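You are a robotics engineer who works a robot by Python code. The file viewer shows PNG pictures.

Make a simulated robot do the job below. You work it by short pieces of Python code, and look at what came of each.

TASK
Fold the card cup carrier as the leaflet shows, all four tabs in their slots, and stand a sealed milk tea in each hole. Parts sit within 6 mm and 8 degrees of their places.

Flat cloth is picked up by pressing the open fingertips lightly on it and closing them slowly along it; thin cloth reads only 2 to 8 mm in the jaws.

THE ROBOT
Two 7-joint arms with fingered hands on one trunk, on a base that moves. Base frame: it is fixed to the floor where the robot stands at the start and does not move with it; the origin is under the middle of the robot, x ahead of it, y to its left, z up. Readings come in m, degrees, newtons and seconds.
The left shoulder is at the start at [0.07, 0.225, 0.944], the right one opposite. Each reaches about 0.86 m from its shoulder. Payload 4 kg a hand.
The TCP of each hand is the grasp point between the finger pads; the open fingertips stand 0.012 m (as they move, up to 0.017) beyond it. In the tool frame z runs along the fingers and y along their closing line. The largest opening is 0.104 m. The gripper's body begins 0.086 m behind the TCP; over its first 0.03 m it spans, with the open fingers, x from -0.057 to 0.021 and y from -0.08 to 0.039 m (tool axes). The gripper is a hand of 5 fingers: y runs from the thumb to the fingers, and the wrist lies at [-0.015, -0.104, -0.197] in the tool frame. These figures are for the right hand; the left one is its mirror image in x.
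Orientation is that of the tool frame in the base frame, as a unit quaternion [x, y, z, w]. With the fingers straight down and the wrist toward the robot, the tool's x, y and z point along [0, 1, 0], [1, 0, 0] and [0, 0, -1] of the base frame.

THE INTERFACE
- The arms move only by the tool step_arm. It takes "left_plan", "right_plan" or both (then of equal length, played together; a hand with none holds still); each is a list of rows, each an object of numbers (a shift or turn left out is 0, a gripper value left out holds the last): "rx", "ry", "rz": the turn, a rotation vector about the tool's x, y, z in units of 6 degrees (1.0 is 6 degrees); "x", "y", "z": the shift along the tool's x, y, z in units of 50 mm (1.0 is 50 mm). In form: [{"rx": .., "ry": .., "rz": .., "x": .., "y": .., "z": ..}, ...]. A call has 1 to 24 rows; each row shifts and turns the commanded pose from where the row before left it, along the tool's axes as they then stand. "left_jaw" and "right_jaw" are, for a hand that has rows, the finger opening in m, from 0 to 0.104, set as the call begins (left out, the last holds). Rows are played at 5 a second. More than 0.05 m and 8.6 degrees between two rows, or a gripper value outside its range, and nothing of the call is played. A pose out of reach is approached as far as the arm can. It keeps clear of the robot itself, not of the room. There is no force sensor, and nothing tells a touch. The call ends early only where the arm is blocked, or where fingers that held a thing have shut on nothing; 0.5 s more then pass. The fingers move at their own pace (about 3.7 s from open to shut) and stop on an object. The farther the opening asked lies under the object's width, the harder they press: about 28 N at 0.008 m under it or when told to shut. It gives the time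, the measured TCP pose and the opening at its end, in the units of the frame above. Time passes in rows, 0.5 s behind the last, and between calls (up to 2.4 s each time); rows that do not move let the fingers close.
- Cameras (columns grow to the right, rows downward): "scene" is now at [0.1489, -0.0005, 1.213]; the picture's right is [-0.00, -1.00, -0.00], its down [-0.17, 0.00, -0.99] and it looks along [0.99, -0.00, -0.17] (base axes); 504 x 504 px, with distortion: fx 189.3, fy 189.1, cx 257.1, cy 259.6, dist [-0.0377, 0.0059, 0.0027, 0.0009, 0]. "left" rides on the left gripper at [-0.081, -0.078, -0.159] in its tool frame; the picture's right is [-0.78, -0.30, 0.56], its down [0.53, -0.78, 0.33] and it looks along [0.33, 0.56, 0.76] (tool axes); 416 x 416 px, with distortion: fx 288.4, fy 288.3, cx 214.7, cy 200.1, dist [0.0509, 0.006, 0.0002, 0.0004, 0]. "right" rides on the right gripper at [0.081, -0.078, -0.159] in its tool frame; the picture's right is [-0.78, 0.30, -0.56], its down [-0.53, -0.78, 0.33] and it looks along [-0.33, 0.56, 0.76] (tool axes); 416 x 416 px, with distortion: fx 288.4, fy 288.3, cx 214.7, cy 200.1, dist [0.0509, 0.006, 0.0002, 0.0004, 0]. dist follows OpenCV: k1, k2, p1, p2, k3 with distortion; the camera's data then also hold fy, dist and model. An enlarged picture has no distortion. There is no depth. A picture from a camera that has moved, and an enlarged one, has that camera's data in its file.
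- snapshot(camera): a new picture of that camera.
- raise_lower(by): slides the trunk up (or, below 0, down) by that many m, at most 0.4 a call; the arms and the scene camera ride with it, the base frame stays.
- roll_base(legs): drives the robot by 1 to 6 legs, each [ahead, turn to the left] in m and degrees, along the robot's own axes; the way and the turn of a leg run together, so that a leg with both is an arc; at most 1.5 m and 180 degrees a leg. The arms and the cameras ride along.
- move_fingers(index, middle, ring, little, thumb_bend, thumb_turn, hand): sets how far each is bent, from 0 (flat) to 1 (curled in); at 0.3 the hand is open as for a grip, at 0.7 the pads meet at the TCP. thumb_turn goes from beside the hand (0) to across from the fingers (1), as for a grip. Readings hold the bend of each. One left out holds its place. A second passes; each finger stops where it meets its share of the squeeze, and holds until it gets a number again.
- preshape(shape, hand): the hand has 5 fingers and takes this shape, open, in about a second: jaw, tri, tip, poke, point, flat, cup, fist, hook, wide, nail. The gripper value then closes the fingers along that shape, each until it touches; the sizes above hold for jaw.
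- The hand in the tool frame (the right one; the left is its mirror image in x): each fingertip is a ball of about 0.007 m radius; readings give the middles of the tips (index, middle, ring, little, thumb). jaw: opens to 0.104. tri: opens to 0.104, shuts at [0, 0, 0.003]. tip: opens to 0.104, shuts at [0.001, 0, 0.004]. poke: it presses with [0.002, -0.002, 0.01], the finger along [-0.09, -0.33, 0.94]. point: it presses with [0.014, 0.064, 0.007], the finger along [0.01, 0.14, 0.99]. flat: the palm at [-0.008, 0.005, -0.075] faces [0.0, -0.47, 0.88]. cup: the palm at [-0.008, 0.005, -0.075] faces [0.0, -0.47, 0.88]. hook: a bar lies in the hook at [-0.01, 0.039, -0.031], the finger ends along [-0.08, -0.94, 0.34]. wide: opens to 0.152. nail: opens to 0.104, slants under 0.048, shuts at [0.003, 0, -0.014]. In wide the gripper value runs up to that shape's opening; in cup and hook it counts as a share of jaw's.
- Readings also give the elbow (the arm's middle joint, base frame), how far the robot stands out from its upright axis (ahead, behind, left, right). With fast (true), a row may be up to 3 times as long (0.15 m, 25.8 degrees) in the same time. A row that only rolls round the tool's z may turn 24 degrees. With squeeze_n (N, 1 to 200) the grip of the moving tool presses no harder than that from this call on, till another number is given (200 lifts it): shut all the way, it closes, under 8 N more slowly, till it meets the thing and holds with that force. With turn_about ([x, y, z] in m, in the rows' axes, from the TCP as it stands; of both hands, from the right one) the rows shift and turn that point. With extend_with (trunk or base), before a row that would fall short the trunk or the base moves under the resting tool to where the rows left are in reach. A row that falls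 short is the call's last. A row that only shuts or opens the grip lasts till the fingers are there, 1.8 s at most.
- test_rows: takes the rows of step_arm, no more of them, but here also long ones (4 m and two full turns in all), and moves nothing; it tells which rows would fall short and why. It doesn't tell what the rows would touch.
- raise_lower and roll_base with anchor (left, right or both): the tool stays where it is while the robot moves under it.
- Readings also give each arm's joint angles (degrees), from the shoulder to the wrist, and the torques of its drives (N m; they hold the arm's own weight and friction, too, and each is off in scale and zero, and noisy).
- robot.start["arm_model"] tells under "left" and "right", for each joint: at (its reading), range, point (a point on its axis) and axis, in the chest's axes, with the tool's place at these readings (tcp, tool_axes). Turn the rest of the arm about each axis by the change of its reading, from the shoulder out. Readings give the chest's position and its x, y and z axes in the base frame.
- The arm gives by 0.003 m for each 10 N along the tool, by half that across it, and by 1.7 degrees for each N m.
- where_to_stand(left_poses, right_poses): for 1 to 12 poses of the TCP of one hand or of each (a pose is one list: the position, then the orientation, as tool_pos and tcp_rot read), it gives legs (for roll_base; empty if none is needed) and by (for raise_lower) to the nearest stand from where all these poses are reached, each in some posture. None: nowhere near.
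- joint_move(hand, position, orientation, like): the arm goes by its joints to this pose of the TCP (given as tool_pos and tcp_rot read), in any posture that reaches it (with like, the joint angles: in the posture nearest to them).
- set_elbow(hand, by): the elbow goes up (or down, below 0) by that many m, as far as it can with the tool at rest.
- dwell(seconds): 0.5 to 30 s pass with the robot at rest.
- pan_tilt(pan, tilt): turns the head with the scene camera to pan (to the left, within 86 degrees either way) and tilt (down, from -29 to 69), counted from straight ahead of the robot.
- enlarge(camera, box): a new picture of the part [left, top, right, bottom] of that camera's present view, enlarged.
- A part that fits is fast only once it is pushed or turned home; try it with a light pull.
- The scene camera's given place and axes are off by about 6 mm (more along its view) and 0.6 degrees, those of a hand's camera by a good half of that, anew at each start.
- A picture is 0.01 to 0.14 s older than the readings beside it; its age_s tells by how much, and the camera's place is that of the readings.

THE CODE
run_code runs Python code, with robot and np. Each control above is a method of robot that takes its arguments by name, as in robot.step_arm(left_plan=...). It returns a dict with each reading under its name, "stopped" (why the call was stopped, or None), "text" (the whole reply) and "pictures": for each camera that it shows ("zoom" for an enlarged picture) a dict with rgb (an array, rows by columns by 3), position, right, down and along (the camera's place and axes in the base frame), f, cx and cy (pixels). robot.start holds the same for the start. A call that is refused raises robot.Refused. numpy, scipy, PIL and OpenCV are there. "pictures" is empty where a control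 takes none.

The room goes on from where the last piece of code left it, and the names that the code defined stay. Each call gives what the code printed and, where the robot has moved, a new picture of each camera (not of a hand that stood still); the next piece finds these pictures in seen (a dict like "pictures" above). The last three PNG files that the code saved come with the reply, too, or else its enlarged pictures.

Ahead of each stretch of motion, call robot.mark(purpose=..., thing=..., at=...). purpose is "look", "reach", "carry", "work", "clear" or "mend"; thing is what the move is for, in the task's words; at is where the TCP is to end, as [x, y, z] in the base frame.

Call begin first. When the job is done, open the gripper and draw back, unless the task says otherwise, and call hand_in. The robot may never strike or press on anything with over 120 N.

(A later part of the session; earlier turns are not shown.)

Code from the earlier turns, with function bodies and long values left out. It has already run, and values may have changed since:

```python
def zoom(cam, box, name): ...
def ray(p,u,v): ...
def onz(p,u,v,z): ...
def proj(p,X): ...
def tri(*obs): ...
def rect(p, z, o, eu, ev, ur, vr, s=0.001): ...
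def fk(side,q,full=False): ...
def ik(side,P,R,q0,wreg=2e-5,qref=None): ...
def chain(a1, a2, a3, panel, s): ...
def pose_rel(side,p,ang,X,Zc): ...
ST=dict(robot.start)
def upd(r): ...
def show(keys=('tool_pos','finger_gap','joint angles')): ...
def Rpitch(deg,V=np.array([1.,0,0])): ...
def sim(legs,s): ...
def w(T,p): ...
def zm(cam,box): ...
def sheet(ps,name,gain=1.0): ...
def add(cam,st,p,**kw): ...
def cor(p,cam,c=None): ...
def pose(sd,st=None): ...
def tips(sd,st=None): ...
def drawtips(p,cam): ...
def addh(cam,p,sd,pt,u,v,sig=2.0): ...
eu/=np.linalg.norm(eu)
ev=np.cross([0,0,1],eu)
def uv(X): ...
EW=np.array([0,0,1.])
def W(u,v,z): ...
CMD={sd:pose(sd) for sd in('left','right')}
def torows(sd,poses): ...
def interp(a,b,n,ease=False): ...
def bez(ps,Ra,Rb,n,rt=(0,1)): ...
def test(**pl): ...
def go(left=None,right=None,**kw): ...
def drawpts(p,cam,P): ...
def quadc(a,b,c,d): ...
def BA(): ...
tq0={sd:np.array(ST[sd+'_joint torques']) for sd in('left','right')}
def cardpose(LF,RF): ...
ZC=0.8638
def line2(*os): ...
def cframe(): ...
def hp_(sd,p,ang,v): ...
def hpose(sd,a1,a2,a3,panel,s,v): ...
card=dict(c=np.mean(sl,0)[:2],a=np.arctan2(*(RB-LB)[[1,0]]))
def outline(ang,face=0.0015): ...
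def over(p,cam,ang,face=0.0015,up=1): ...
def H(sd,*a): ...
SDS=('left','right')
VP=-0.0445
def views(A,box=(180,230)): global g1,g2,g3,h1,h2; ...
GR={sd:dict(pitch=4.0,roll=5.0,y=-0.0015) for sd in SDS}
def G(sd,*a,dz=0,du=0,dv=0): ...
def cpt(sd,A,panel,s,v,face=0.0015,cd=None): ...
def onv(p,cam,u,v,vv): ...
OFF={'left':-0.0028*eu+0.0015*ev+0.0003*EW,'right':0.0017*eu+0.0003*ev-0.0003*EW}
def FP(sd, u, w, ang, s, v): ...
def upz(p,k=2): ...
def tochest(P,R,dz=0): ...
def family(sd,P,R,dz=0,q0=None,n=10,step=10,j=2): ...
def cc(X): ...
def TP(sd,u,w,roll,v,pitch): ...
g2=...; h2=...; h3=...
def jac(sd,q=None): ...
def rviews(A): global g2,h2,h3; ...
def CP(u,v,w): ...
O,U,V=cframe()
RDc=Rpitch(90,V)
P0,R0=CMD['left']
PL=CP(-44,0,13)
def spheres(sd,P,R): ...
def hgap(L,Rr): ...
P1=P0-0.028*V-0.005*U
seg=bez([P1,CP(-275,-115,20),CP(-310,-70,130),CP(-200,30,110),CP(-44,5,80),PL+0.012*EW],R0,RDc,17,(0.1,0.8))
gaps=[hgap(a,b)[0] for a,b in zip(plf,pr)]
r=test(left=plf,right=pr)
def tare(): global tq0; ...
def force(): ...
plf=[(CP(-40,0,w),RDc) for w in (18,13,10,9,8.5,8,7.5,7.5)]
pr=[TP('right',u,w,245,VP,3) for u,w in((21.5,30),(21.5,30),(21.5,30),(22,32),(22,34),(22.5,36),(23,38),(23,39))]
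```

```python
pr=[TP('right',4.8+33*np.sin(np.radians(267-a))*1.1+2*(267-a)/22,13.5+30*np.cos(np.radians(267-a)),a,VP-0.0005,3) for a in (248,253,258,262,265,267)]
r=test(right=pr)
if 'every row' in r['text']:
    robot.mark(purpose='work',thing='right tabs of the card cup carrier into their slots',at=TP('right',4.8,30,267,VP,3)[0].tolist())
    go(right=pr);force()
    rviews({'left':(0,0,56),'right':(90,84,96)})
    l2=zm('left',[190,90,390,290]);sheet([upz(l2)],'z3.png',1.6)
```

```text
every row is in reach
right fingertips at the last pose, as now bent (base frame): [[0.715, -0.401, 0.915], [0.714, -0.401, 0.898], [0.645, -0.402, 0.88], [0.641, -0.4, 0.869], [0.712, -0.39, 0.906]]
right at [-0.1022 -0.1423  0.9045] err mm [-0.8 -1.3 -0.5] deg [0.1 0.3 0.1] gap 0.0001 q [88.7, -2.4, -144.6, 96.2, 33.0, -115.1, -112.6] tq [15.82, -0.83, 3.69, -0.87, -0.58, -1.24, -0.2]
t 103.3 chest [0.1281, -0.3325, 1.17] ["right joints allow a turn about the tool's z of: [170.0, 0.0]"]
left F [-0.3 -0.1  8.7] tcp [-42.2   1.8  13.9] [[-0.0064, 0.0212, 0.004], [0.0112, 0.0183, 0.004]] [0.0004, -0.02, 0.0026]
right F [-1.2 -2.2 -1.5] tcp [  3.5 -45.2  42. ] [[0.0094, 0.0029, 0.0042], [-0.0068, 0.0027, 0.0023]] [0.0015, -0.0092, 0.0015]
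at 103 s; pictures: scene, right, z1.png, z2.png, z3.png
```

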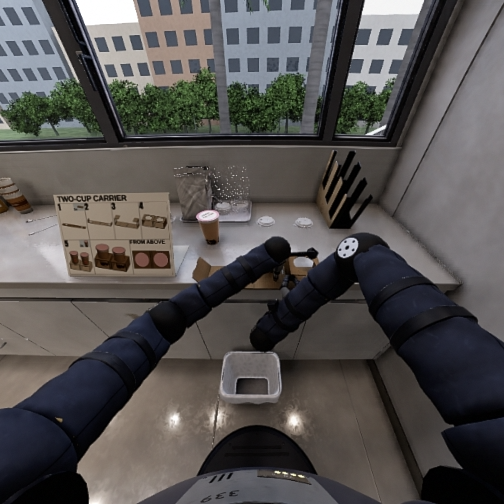

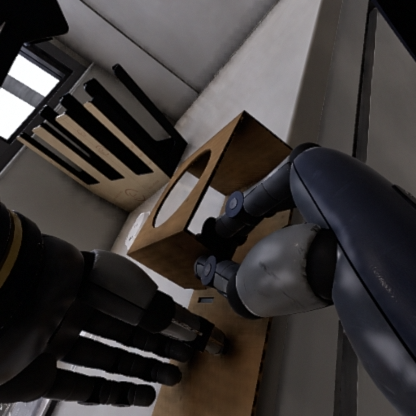

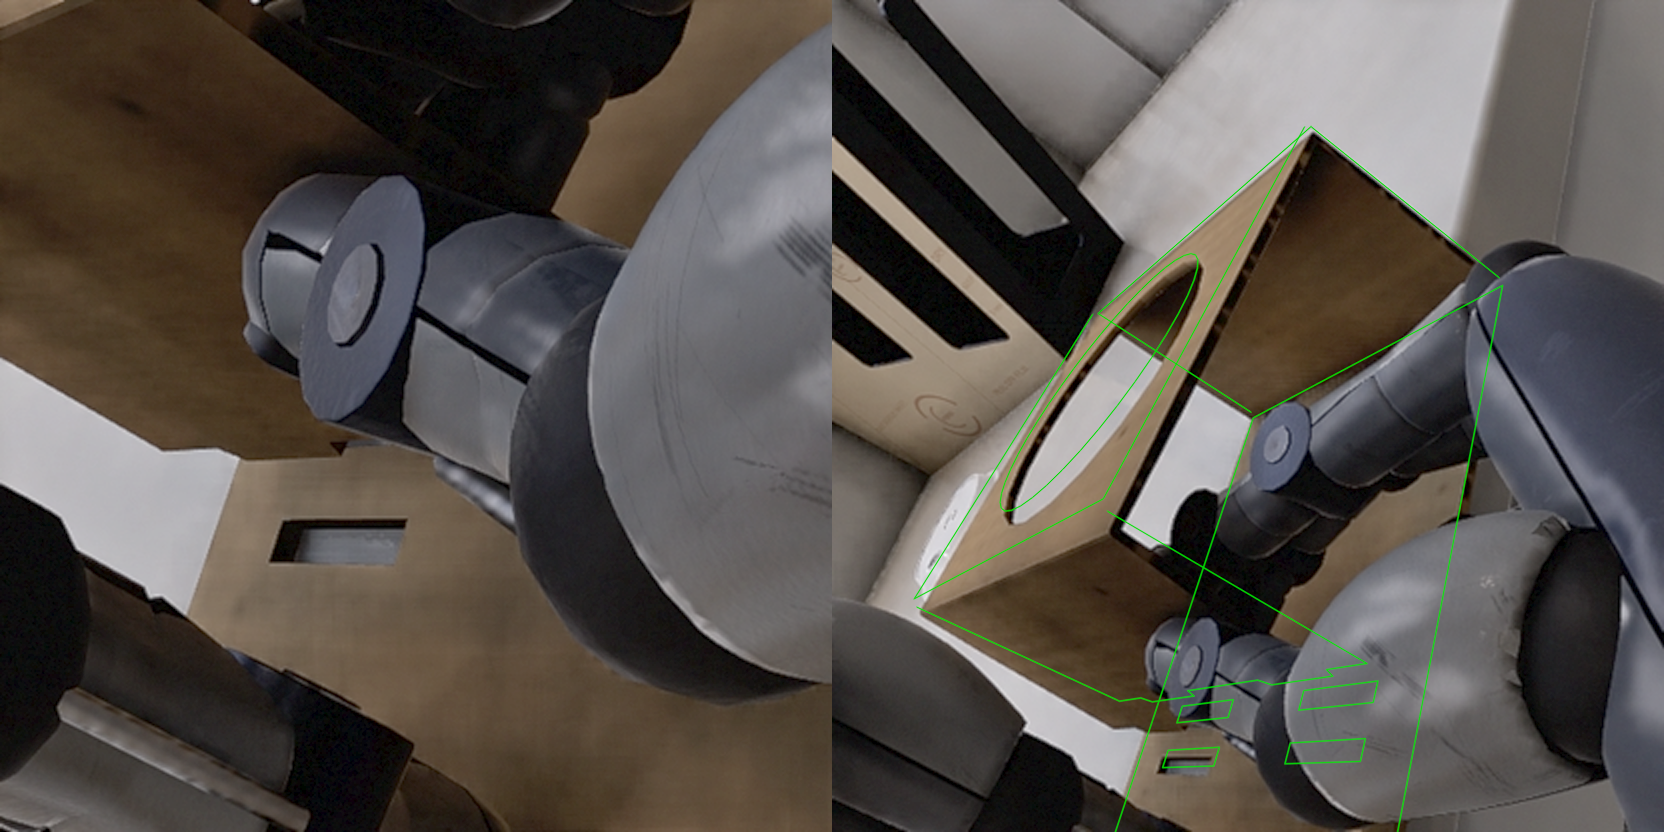

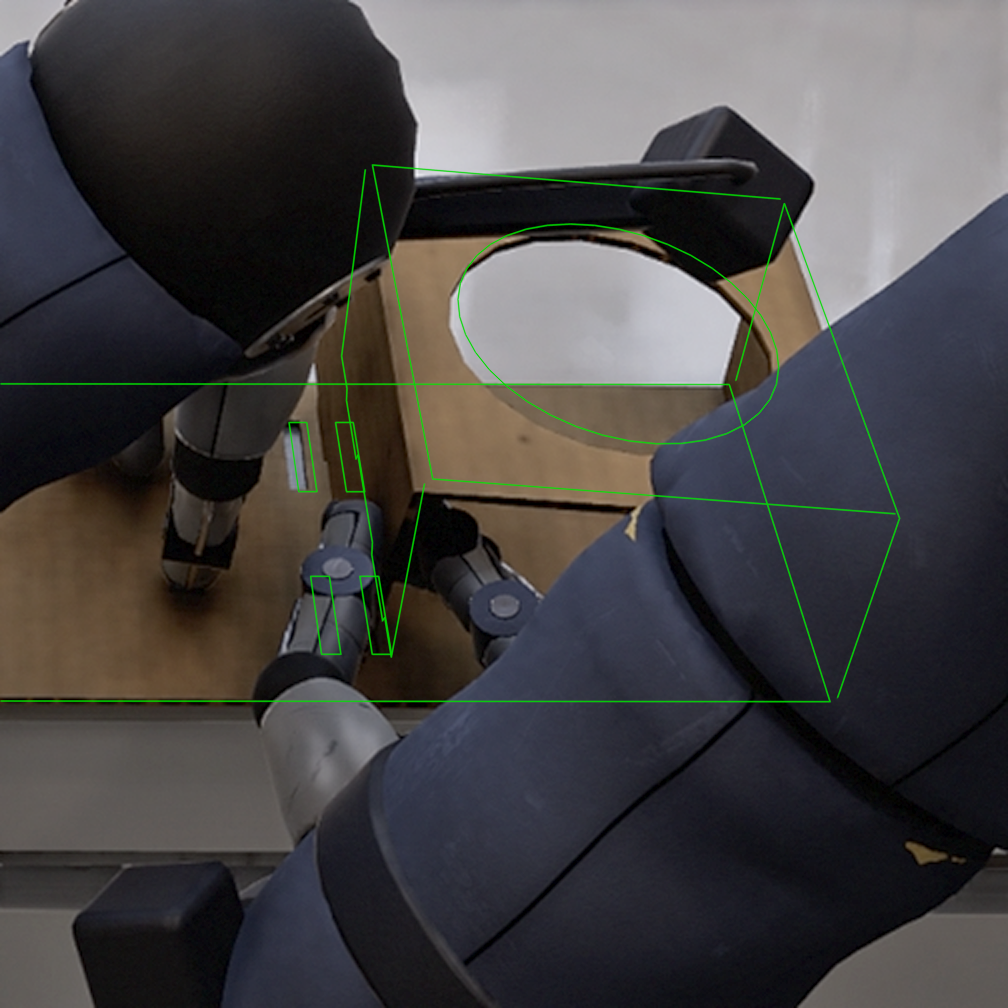

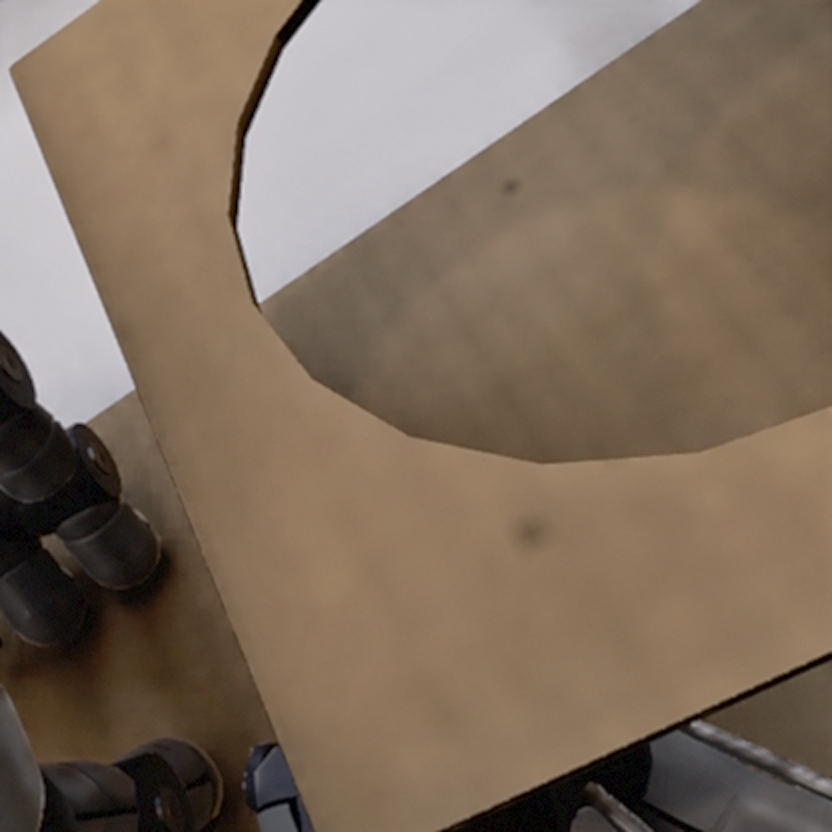

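```python
H2_=cor(upz(h2),'right');G2=cor(upz(g2),'scene')
s=cc(onz(H2_,*quadc((284,520),(408,519),(401,566),(269,562)),ZC));print('left rear slot',s,'rear edge',cc(onz(H2_,215,537,ZC)))
dv=(s[1]-28)/1000
print('shoulder',onv(upz(h2),'right',162,451,.0532+dv),'tab',onv(upz(h2),'right',246,460,.039+dv),onv(upz(h2),'right',340,455,.017+dv),'root',onv(upz(h2),'right',218,447,.0405+dv))
print('h3r',onv(upz(h3),'right',91,614,.056+dv),'h3f',onv(upz(h3),'right',278,533,-.056+dv),'h2f',onv(upz(h3),'right',481,133,-.056+dv))
s=cc(onz(G2,295,460,ZC));dv=(s[1]-28)/1000;print('scene slot',s,'shoulder',onv(upz(g2),'scene',314,369,.0532+dv),'h3f',onv(upz(g2),'scene',412,491,-.056+dv))
```

```text
left rear slot [-9.6 24.4  1.3] rear edge [-8.7 51.9  1.3]
shoulder [-3.0746 12.0335] tab [-3.4582  8.7923] [-4.3821  9.935 ] root [-3.1155 11.7202]
h3r [ 3.7272 72.9782] h3f [ 0.7319 74.0005] h2f [109.8789  63.8741]
scene slot [-9.  23.8  1.3] shoulder [-2.1558 10.7431] h3f [ 2.0615 76.5825]
at 103 s; pictures: none, as the robot has not moved
```

```python
for roll,pit in((269,3),(271.5,3),(271.5,5),(271.5,7)):
    r=robot.test_rows(right_plan=torows('right',[TP('right',7.2,40,roll,VP-0.0005,pit),TP('right',7.2,28,roll,VP-0.0005,pit)]));print(roll,pit,r['text'].split('\n')[0])
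    family('right',*TP('right',7.2,34,roll,VP,pit),n=1)
family('right',*TP('right',7.2,34,272,VP,3),dz=0.07,n=1)
```

```text
269 3 every row is in reach
   [  87.   -2. -145.   94.   31. -116. -115.] 0.0 [ 0.4  -0.2  -0.04]
271.5 3 every row is in reach
   [  86.   -2. -145.   94.   29. -117. -118.] 0.0 [ 0.4  -0.2  -0.04]
271.5 5 every row is in reach
   [  86.   -0. -145.   95.   26. -117. -118.] 0.0 [ 0.4  -0.21 -0.04]
271.5 7 every row is in reach
   [  86.    1. -145.   96.   23. -116. -119.] 0.0 [ 0.4  -0.22 -0.04]
   [  74.   -2. -145.   81.   22. -114. -120.] 0.0 [ 0.38 -0.2  -0.11]
at 103 s; pictures: scene
```

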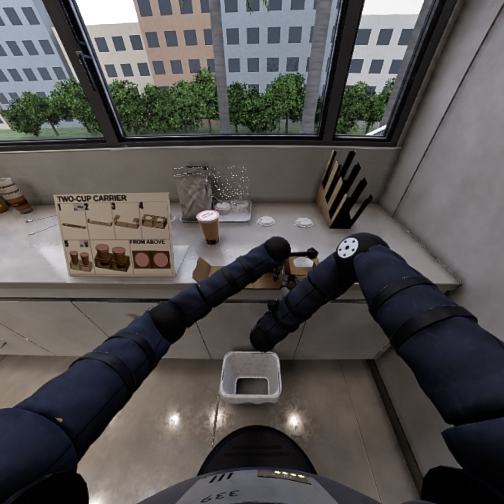

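```python
go(right=interp(CMD['right'],TP('right',7.0,38,271.5,VP-0.0005,3),3,True));force()
rviews({'left':(0,0,56),'right':(90,87,93)})
```

```text
right at [-0.1014 -0.1418  0.9025] err mm [-2.1 -0.7  3. ] deg [-0.1 -0.1  1.8] gap 0.0001 q [88.2, -3.2, -145.8, 95.1, 33.3, -115.6, -114.4] tq [16.36, -0.69, 3.21, -0.83, -0.64, -1.07, -0.15]
t 104.4 chest [0.1278, -0.3326, 1.1701] ["right joints allow a turn about the tool's z of: [180.0, 0.0]"]
left F [-0.1 -0.1  8.3] tcp [-41.4   0.6  13.1] [[-0.006, 0.0183, 0.0031], [0.0112, 0.0183, 0.004]] [0.0006, -0.0201, 0.0035]
right F [-1.3 -3.4 -1.4] tcp [  4.4 -44.7  40. ] [[0.0094, 0.0029, 0.0042], [-0.0068, 0.0027, 0.0023]] [0.0015, -0.0092, 0.0015]
at 104 s; pictures: scene, right, z1.png, z2.png
```

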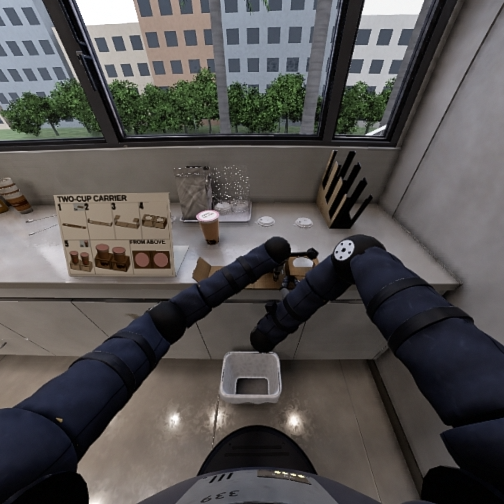

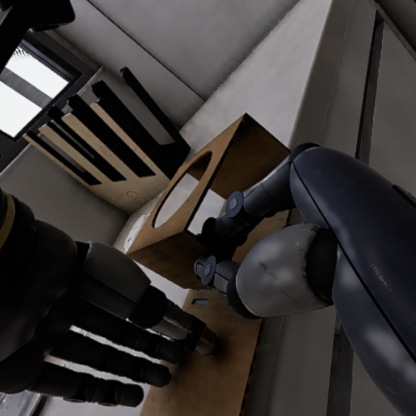

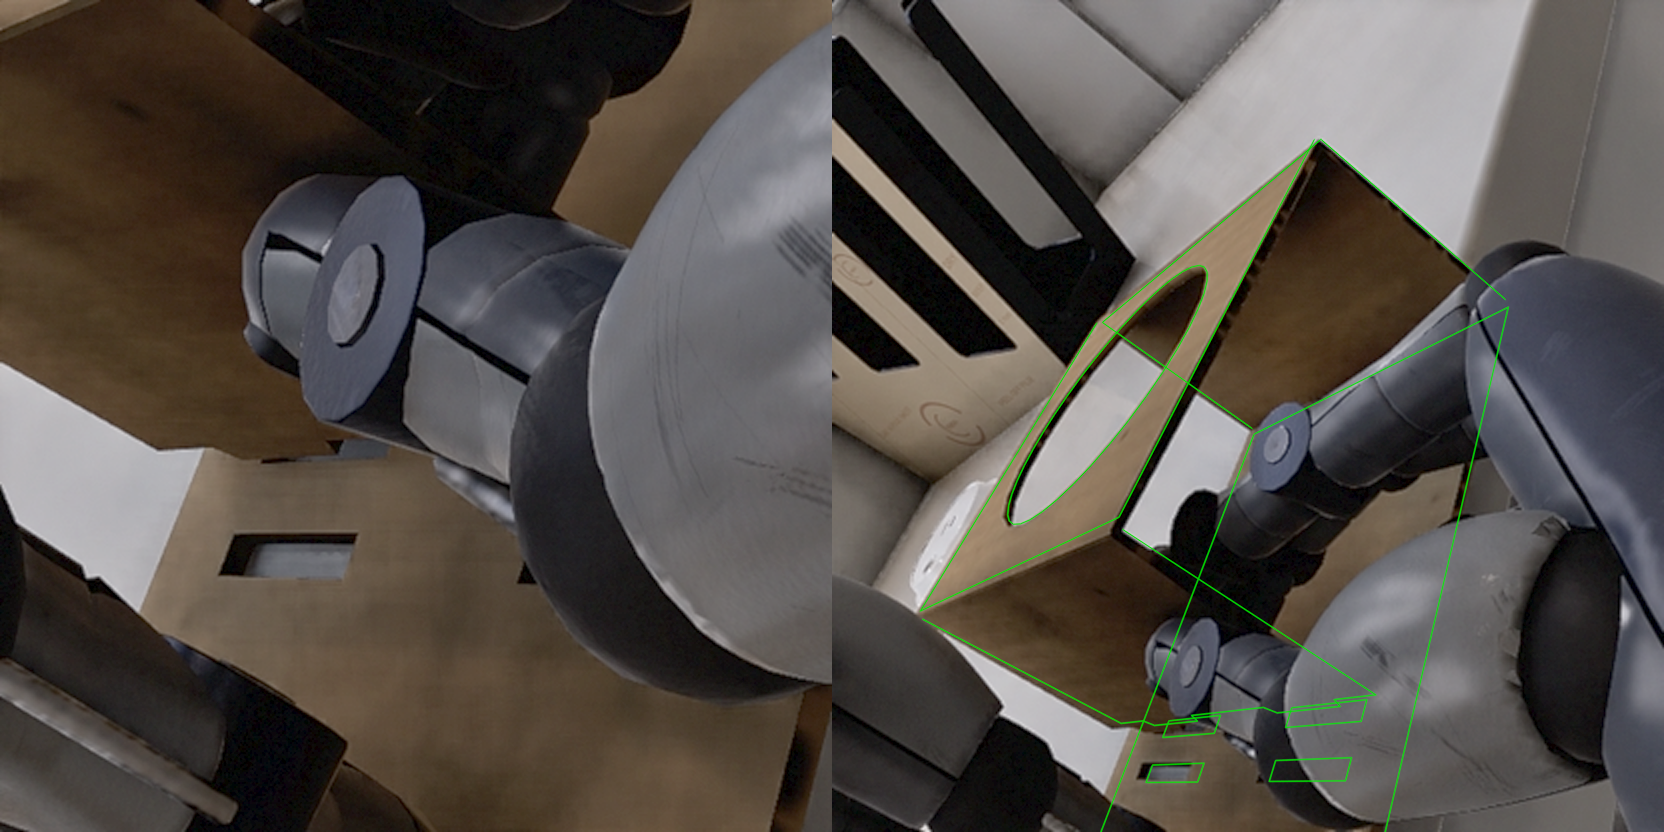

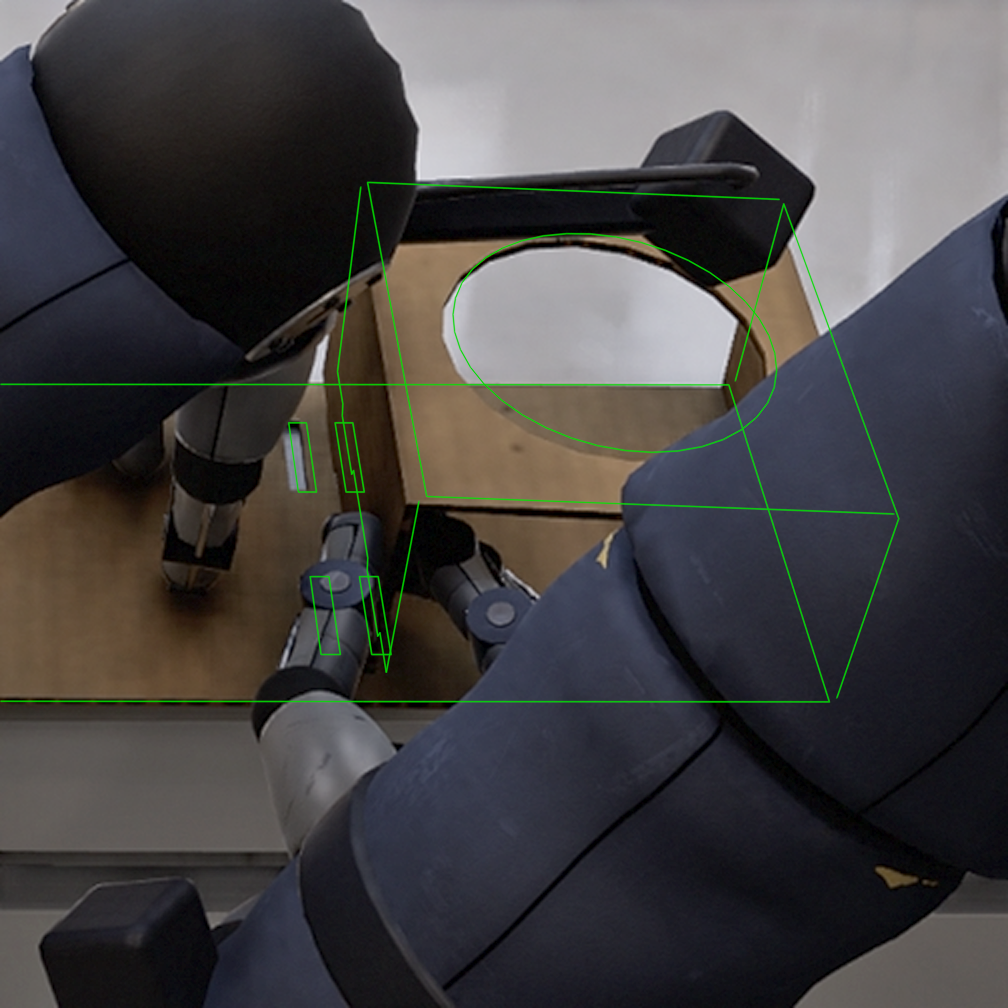

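```python
H2_=cor(upz(h2),'right');G2=cor(upz(g2),'scene')
s=cc(onz(H2_,*quadc((234,534),(358,534),(348,580),(217,576)),ZC));print('left rear slot',s,'near edge of right slot',cc(onz(H2_,261,463,ZC)),cc(onz(H2_,387,458,ZC)))
dv=(s[1]-28)/1000
print('shoulder',onv(upz(h2),'right',157,450,.0532+dv),'tab',onv(upz(h2),'right',242,459,.039+dv),onv(upz(h2),'right',334,453,.017+dv),'root',onv(upz(h2),'right',214,446,.0405+dv))
print('h3r',onv(upz(h3),'right',87,613,.056+dv),'h3f',onv(upz(h3),'right',278,533,-.056+dv),'h2f',onv(upz(h3),'right',486,139,-.056+dv))
s=cc(onz(G2,295,459,ZC));dv=(s[1]-28)/1000;print('scene slot',s,'shoulder',onv(upz(g2),'scene',323,381,.0532+dv),'h3f',onv(upz(g2),'scene',404,502,-.056+dv))
```

```text
left rear slot [-7.2 28.1  1.3] near edge of right slot [ 3.4 41.2  1.3] [ 2.8 14.9  1.3]
shoulder [2.4468 8.0743] tab [2.2701 4.6625] [1.2662 6.0169] root [2.4667 7.6476]
h3r [ 6.086  70.5331] h3f [ 3.354  70.7974] h2f [115.0292  64.05  ]
scene slot [-8.8 24.3  1.3] shoulder [0.9537 5.8775] h3f [ 0.9714 72.537 ]
at 104 s; pictures: none, as the robot has not moved
```

```python
tare()
go(right=[TP('right',u,w,272,VP-0.0005,3) for u,w in((8.3,37.5),(8.5,36),(8.5,34),(8.5,32),(8.5,30.5))]);force()
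rviews({'left':(0,0,56),'right':(90,90,90)})
```

```text
right at [-0.1007 -0.1402  0.8959] err mm [-2.9  0.8  3.9] deg [-0.2  0.2  1.7] gap 0.0001 q [87.1, -3.5, -146.4, 93.8, 32.9, -115.5, -114.3] tq [13.77, -0.77, 2.43, -0.26, -0.1, -0.04, -0.28]
t 105.9 chest [0.1286, -0.3312, 1.1694] ["right joints allow a turn about the tool's z of: [180.0, 0.0]"]
left F [ 0.3  0.2 -0.7] tcp [-41.5   0.4  12.8] [[-0.006, 0.0183, 0.0031], [0.0112, 0.0183, 0.004]] [0.0006, -0.0201, 0.0035]
right F [-0.4 -0.2  5.1] tcp [  5.1 -43.2  33.4] [[0.0094, 0.0029, 0.0042], [-0.0068, 0.0027, 0.0023]] [0.0015, -0.0092, 0.0015]
at 106 s; pictures: scene, right, z1.png, z2.png
```

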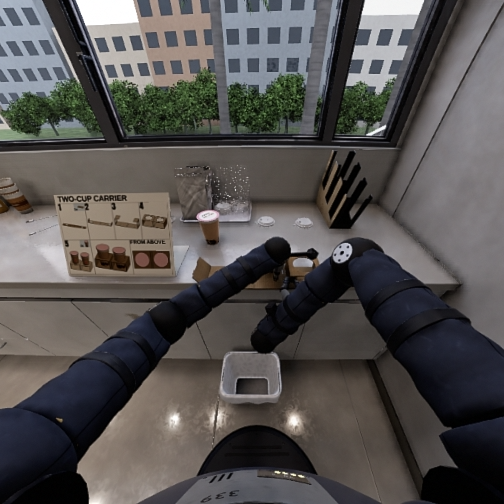

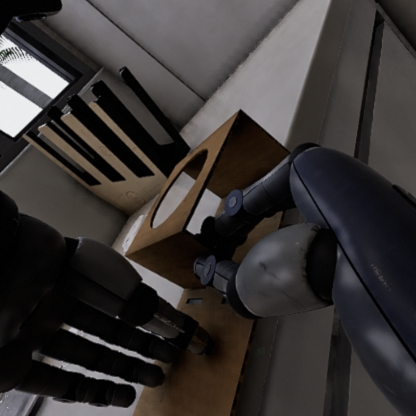

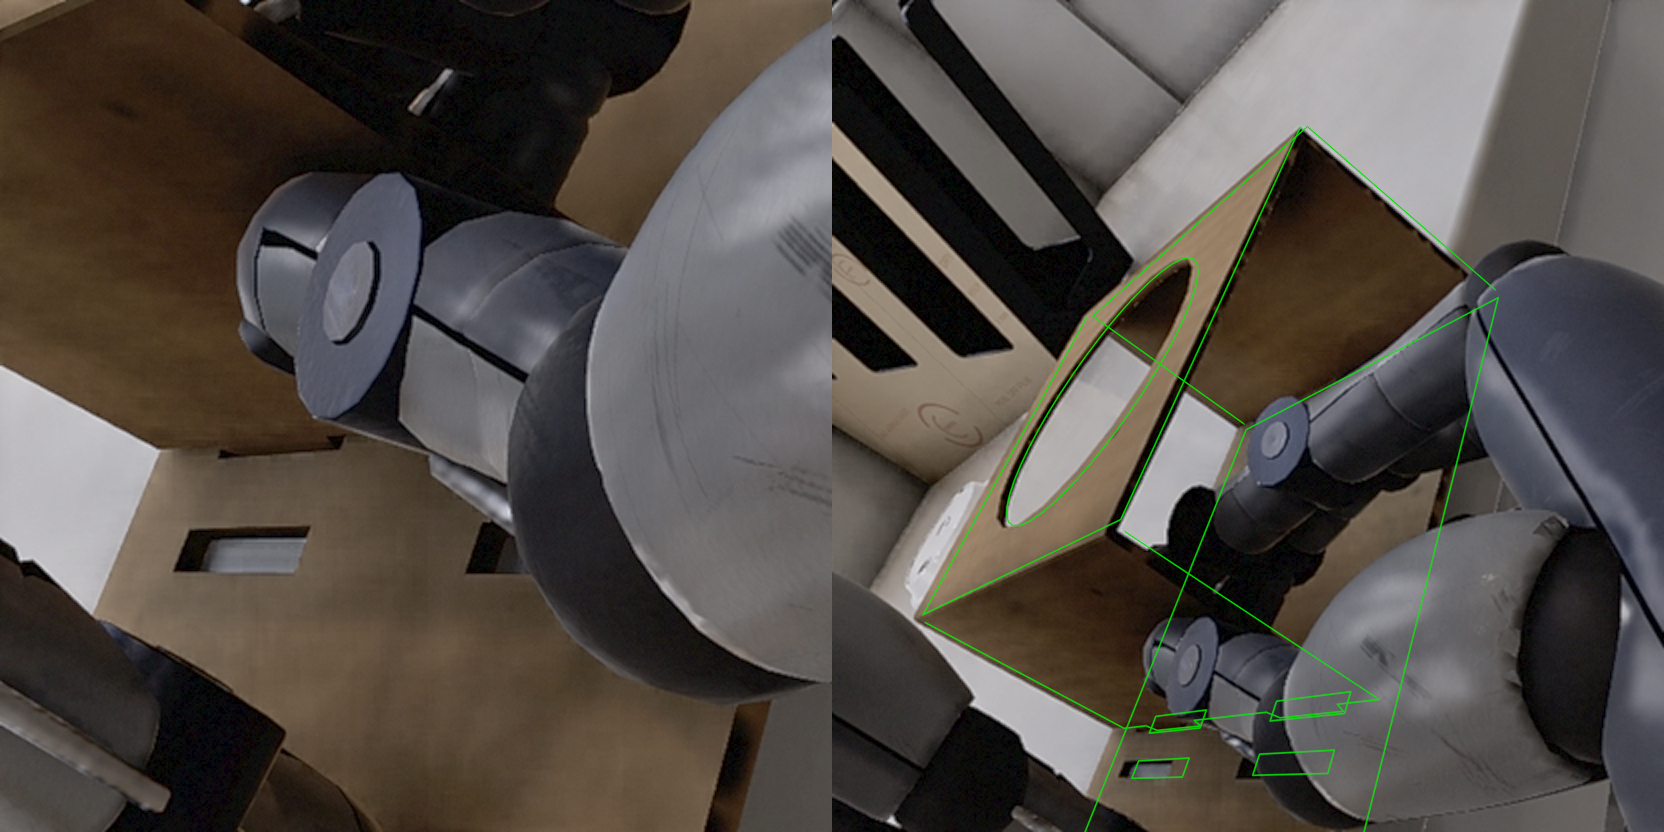

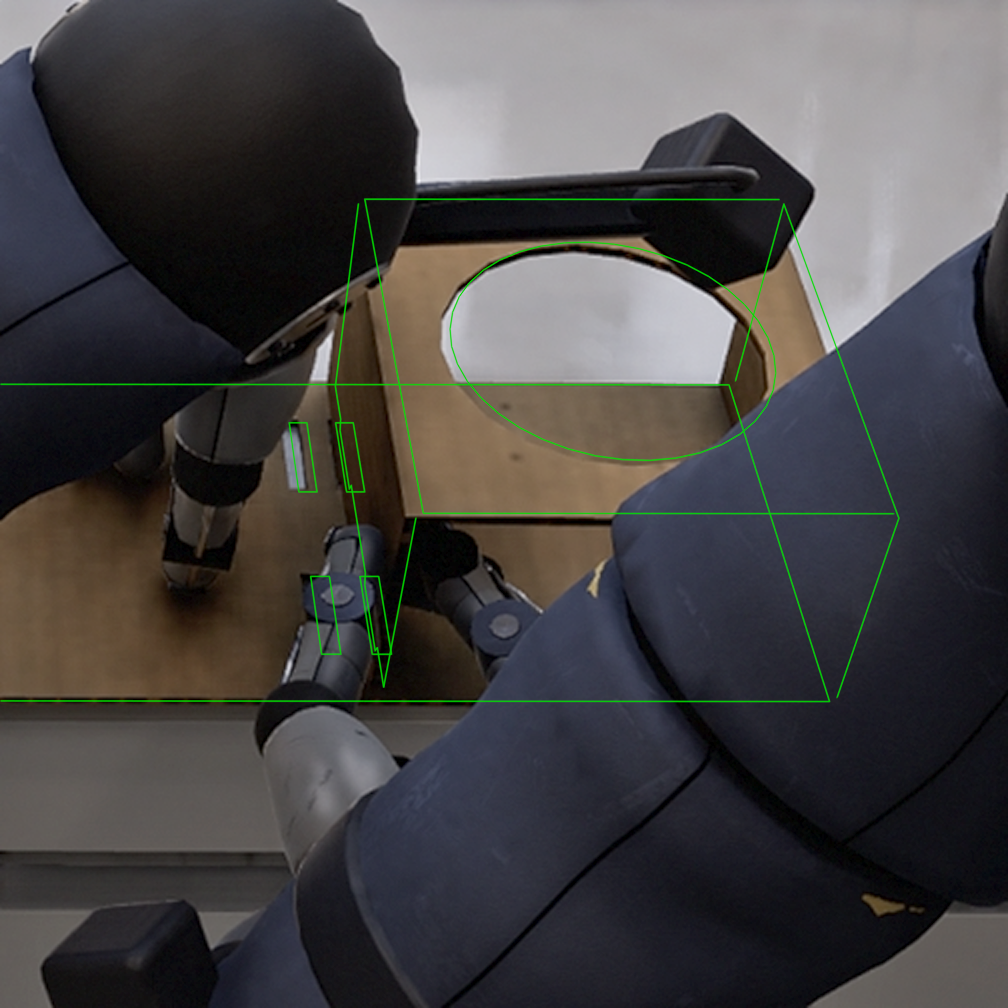

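```python
go(right=[TP('right',8.5,w,272,VP-0.0005,3) for w in(28.5,26.5,25.5)]);force()
ha=zm('right',[165,255,235,325])
go(right=[TP('right',8.5,w,272,VP-0.0005,3) for w in(28,31,33,34)]);force()
hb=zm('right',[165,255,235,325]);sheet([upz(ha),upz(hb)],'z1.png',2)
```

```text
right at [-0.1021 -0.1409  0.8919] err mm [-4.4  0.1  4.9] deg [-0.2  0.2  1.7] gap 0.0001 q [86.6, -3.7, -146.6, 93.1, 32.7, -115.4, -114.3] tq [12.62, 0.01, 2.25, -0.12, 0.2, 0.28, -0.3]
t 107.0 chest [0.1284, -0.331, 1.1693] ["right joints allow a turn about the tool's z of: [170.0, 0.0]"]
left F [ 0.9  1.  -1.5] tcp [-41.5   0.4  12.6] [[-0.0059, 0.0188, 0.0048], [0.0112, 0.0183, 0.004]] [0.0006, -0.0201, 0.0035]
right F [-1.3 -0.2  7. ] tcp [  3.6 -43.8  29.4] [[0.0094, 0.0029, 0.0042], [-0.0081, 0.0042, 0.0041]] [0.0028, -0.0076, 0.0027]
right at [-0.1008 -0.1382  0.8945] err mm [-3.1  2.8 -1. ] deg [-0.2 -0.2  1.7] gap 0.0001 q [87.4, -3.3, -146.3, 94.0, 33.0, -115.2, -114.6] tq [19.09, -0.35, 3.51, -1.53, -0.89, -2.26, 0.06]
t 108.1 chest [0.1291, -0.3327, 1.1702] ["right joints allow a turn about the tool's z of: [180.0, 0.0]"]
left F [0.4 0.1 0.7] tcp [-40.7   1.9  13.3] [[-0.0059, 0.0188, 0.0048], [0.0112, 0.0183, 0.004]] [0.0006, -0.0201, 0.0035]
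right F [-1.   0.8 -5.4] tcp [  4.9 -41.1  32. ] [[0.0108, 0.0029, 0.0034], [-0.0092, 0.004, 0.0038]] [0.0015, -0.0093, 0.0021]
at 108 s; pictures: scene, z1.png
```

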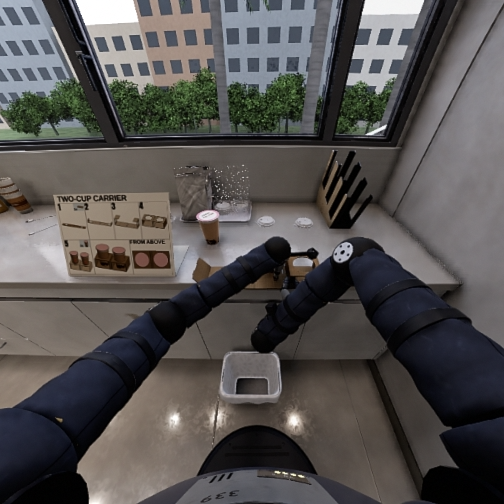

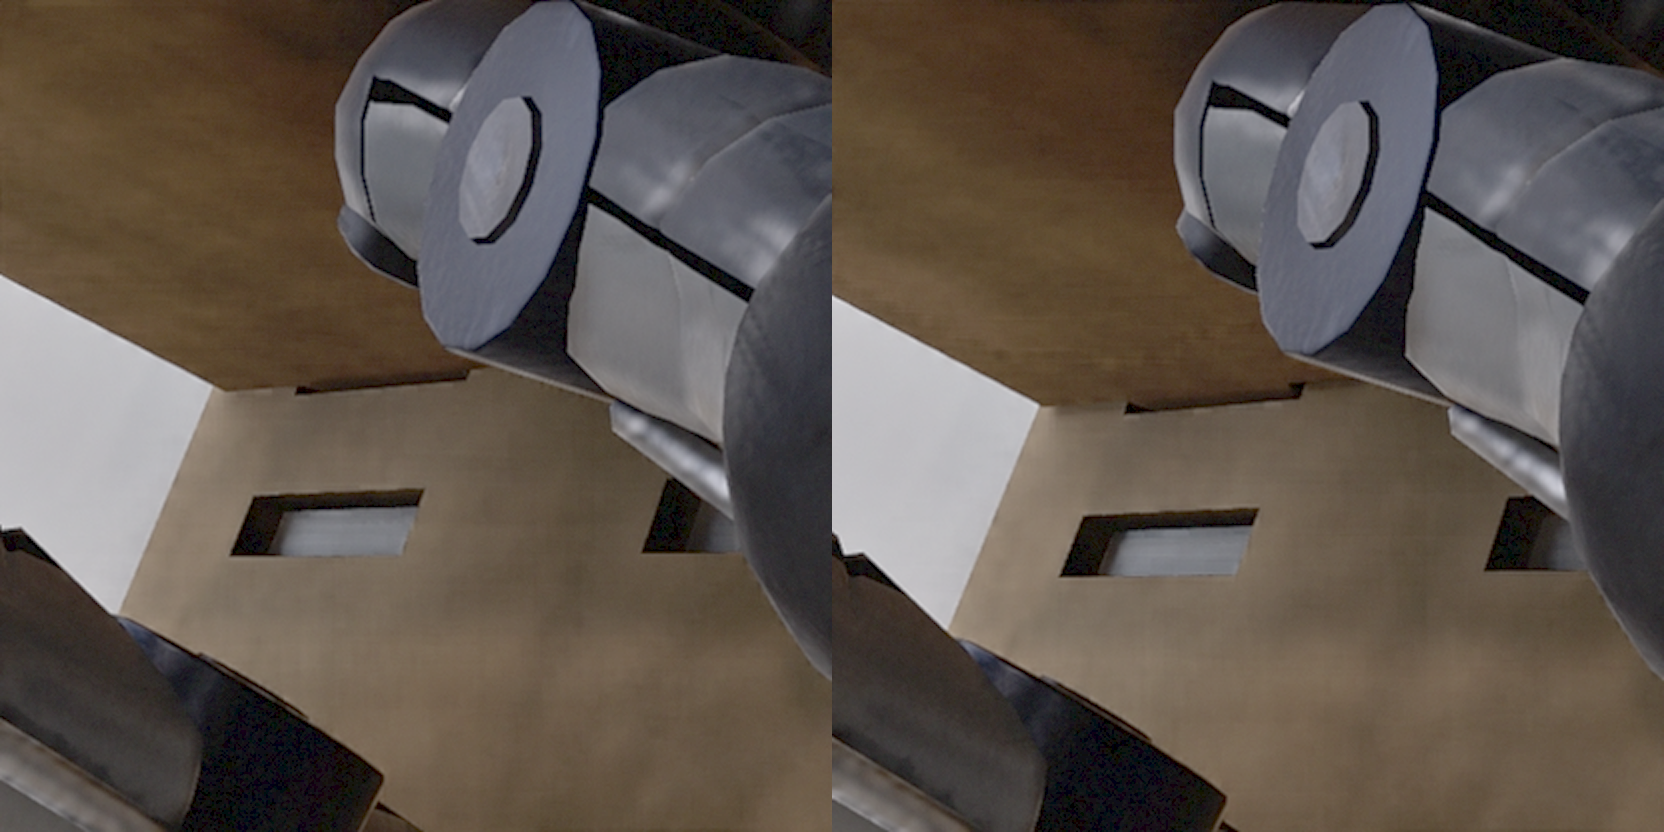

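```python
go(right=[TP('right',8.3,w,271,VP-0.0005,3) for w in(31,28.5)]);force()
robot.mark(purpose='clear',thing='right inner wall of the card cup carrier',at=TP('right',8,36,262,-0.085,3)[0].tolist())
pr=[CMD['right']]*2+[TP('right',7,31,269,VP-0.001,3),TP('right',6,33,267,-0.054,3),TP('right',6,34,265,-0.068,3),TP('right',8,36,260,-0.085,3)]
go(right=pr,right_jaw=0.026)
A={'left':(0,0,56),'right':(90,90,90)}
h3=zm('right',[70,70,350,350]);sheet([over(upz(h3),'right',A,-0.0015)],'z1.png',1.8)
```

```text
right at [-0.1004 -0.139   0.8947] err mm [-2.4  2.   4.7] deg [0.  0.3 1.5] gap 0.0001 q [87.0, -3.2, -146.3, 93.8, 32.4, -115.0, -113.8] tq [14.83, -0.79, 2.65, 0.4, -0.28, -0.55, -0.22]
t 109.1 chest [0.1286, -0.3327, 1.1703] ["right joints allow a turn about the tool's z of: [170.0, 0.0]"]
left F [ 0.2 -0.1  0.5] tcp [-40.6   1.6  13. ] [[-0.0059, 0.0188, 0.0048], [0.0112, 0.0183, 0.004]] [0.0006, -0.0201, 0.0035]
right F [-0.   1.6  2.8] tcp [  5.4 -42.   32.2] [[0.0108, 0.0029, 0.0034], [-0.0059, 0.0044, 0.0041]] [0.002, -0.0094, 0.0025]
right at [-0.0996 -0.1797  0.8988] err mm [-1.5  1.3  1.3] deg [-0.1  0.1  1.3] gap 0.0276 q [90.0, -4.5, -146.0, 103.3, 39.5, -115.3, -98.9] tq [14.5, 0.28, 3.07, -0.16, -0.2, -1.18, -0.14]
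t 111.6 chest [0.1291, -0.3321, 1.1745] ["right joints allow a turn about the tool's z of: [360.0, 0.0]"]
at 112 s; pictures: scene, right, z1.png
```

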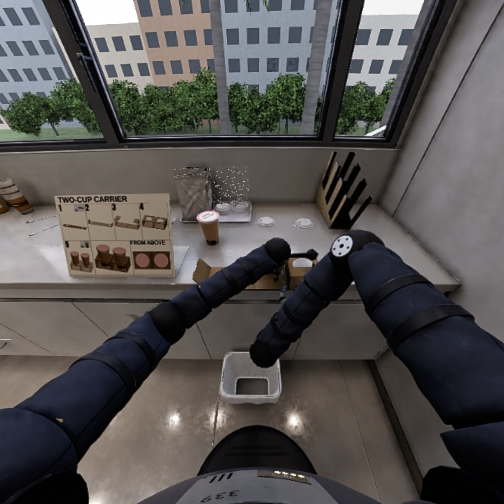

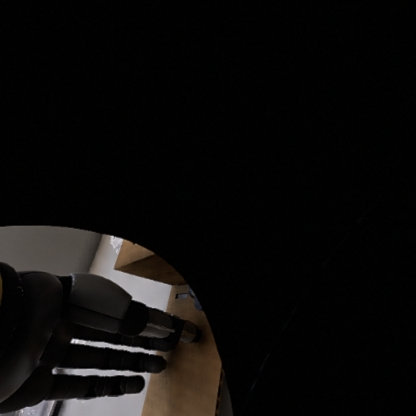

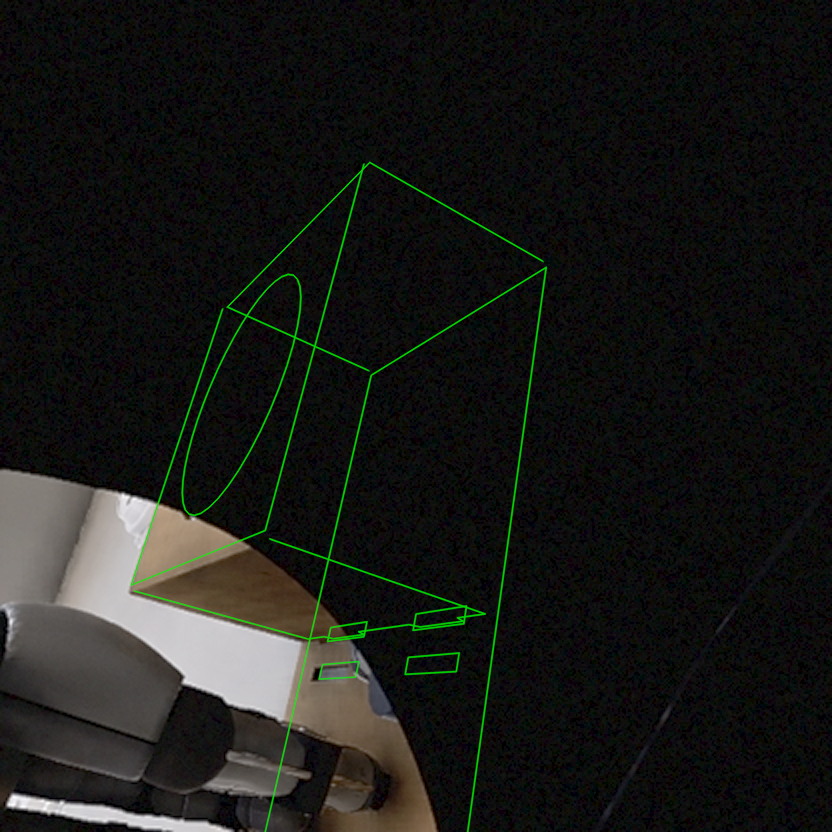

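```python
card['c']=card['c']+[-0.0022,-0.0025]
OFF['right']=0.001*eu-0.0005*ev+0.0*EW
n=22;ts=np.arange(1,n+1)/n
pr=[TP('right',10+104*min(1,t*1.25),36+10*np.sin(np.pi*t),260-170*t,-0.0825-0.006*np.sin(np.pi*t),3) for t in ts]
GR['left']=dict(pitch=3.0,roll=0.0,y=-0.002)
P0,R0=CMD['left'];B=G('left',0,0,56,3,0.050,-0.080)
plf=[(P0+0.006*EW,R0)]+bez([P0+0.008*EW,CP(-40,0,90),CP(-220,0,130),CP(-320,-130,100),B[0]],R0,B[1],n-1,(0.25,1))
print([hgap(a,b)[0] for a,b in zip(plf,pr)])
print([cc(P) for P,R in plf])
r=test(left=plf,right=pr)
r=test(left=plf[3::3]+[G('left',0,0,a,3,0.05,-0.048) for a in (56,75,90,110,130,150,120,90)]+[G('left',0,a,90,2,0.075,-0.048) for a in (0,30,60,90)]+[G('left',a,90,90,2,0.075,-0.048) for a in (30,60,90)],right=pr[3::3]+[TP('right',114,34,90,VP,3)]*15)
```

```text
[51, 58, 67, 79, 95, 113, 124, 109, 96, 94, 103, 125, 155, 186, 219, 248, 278, 308, 317, 324, 325, 324]
[array([-37.8,   2.5,  13.5]), array([-39.2,   2.2,  25. ]), array([-43.6,   1.7,  36. ]), array([-51.7,   0.8,  47.1]), array([-62.9,  -0.7,  57.7]), array([-76.8,  -2.9,  67.3]), array([-92.8,  -5.9,  75.8]), array([-110.3,   -9.9,   83. ]), array([-128.9,  -14.7,   89. ]), array([-148.2,  -20.6,   93.8]), array([-167.9,  -27.3,   97.2]), array([-187.6,  -34.8,   99.4]), array([-207. ,  -42.9,  100.3]), array([-225.9,  -51.6,   99.8]), array([-243.8,  -60.5,   97.9]), array([-260.7,  -69.4,   94.5]), array([-276.1,  -77.9,   89.5]), array([-289.7,  -85.3,   82.4]), array([-300.7,  -90.4,   72.8]), array([-307.5,  -91.1,   61. ]), array([-309.3,  -87. ,   50.1]), array([-308.5,  -81.5,   42.3])]
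every row is in reach
left fingertips at the last pose, as now bent (base frame): [[0.655, -0.106, 0.911], [0.654, -0.096, 0.924], [0.649, -0.087, 0.938], [0.637, -0.082, 0.951], [0.649, -0.07, 0.893]]
right fingertips at the last pose, as now bent (base frame): [[0.683, -0.487, 0.89], [0.683, -0.487, 0.908], [0.625, -0.516, 0.923], [0.618, -0.517, 0.934], [0.684, -0.528, 0.898]]
every row is in reach
left fingertips at the last pose, as now bent (base frame): [[0.706, -0.35, 0.904], [0.707, -0.367, 0.905], [0.704, -0.383, 0.905], [0.694, -0.399, 0.902], [0.703, -0.356, 0.944]]
right fingertips at the last pose, as now bent (base frame): [[0.721, -0.483, 0.887], [0.721, -0.484, 0.905], [0.663, -0.513, 0.921], [0.656, -0.514, 0.932], [0.722, -0.525, 0.896]]
at 112 s; pictures: scene
```

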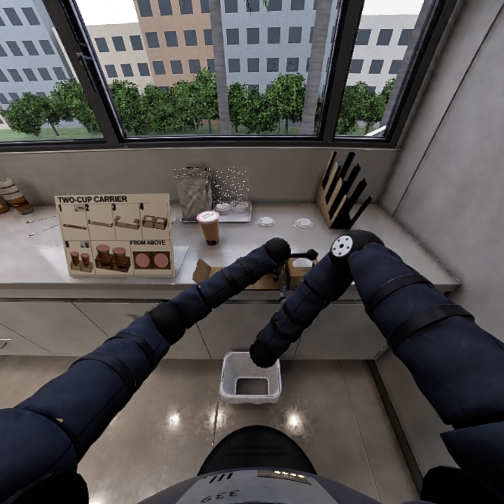

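```python
robot.mark(purpose='reach',thing='left end flap and right outer wall of the card cup carrier',at=G('left',0,0,56,3,0.050,-0.048)[0].tolist())
go(plf,pr)
r=upd(robot.preshape(shape='tri',hand='left'))
views(A)
```

```text
left at [-0.4178 -0.1826  0.9048] err mm [-1.6  0.2  0. ] deg [-0.1  0.2  0.1] gap 0.0218 q [32.7, 59.6, -80.1, 107.1, -100.4, -52.7, 90.0] tq [8.04, 6.43, 6.14, 5.26, -0.47, -1.03, 0.04]
right at [ 0.0023 -0.1799  0.8983] err mm [-2.9  1.1 -0.2] deg [ 0.1 -0.   1.5] gap 0.0276 q [50.2, 67.9, -96.8, 114.3, -85.8, -39.6, 57.9] tq [9.39, 5.45, 5.62, 3.9, -0.21, -0.94, 0.01]
t 116.6 chest [0.1298, -0.3318, 1.1744] ["left joints allow a turn about the tool's z of: [40.0, -210.0]", "right joints allow a turn about the tool's z of: [240.0, -160.0]"]
at 118 s; pictures: scene, right, left, z1.png, z2.png
```

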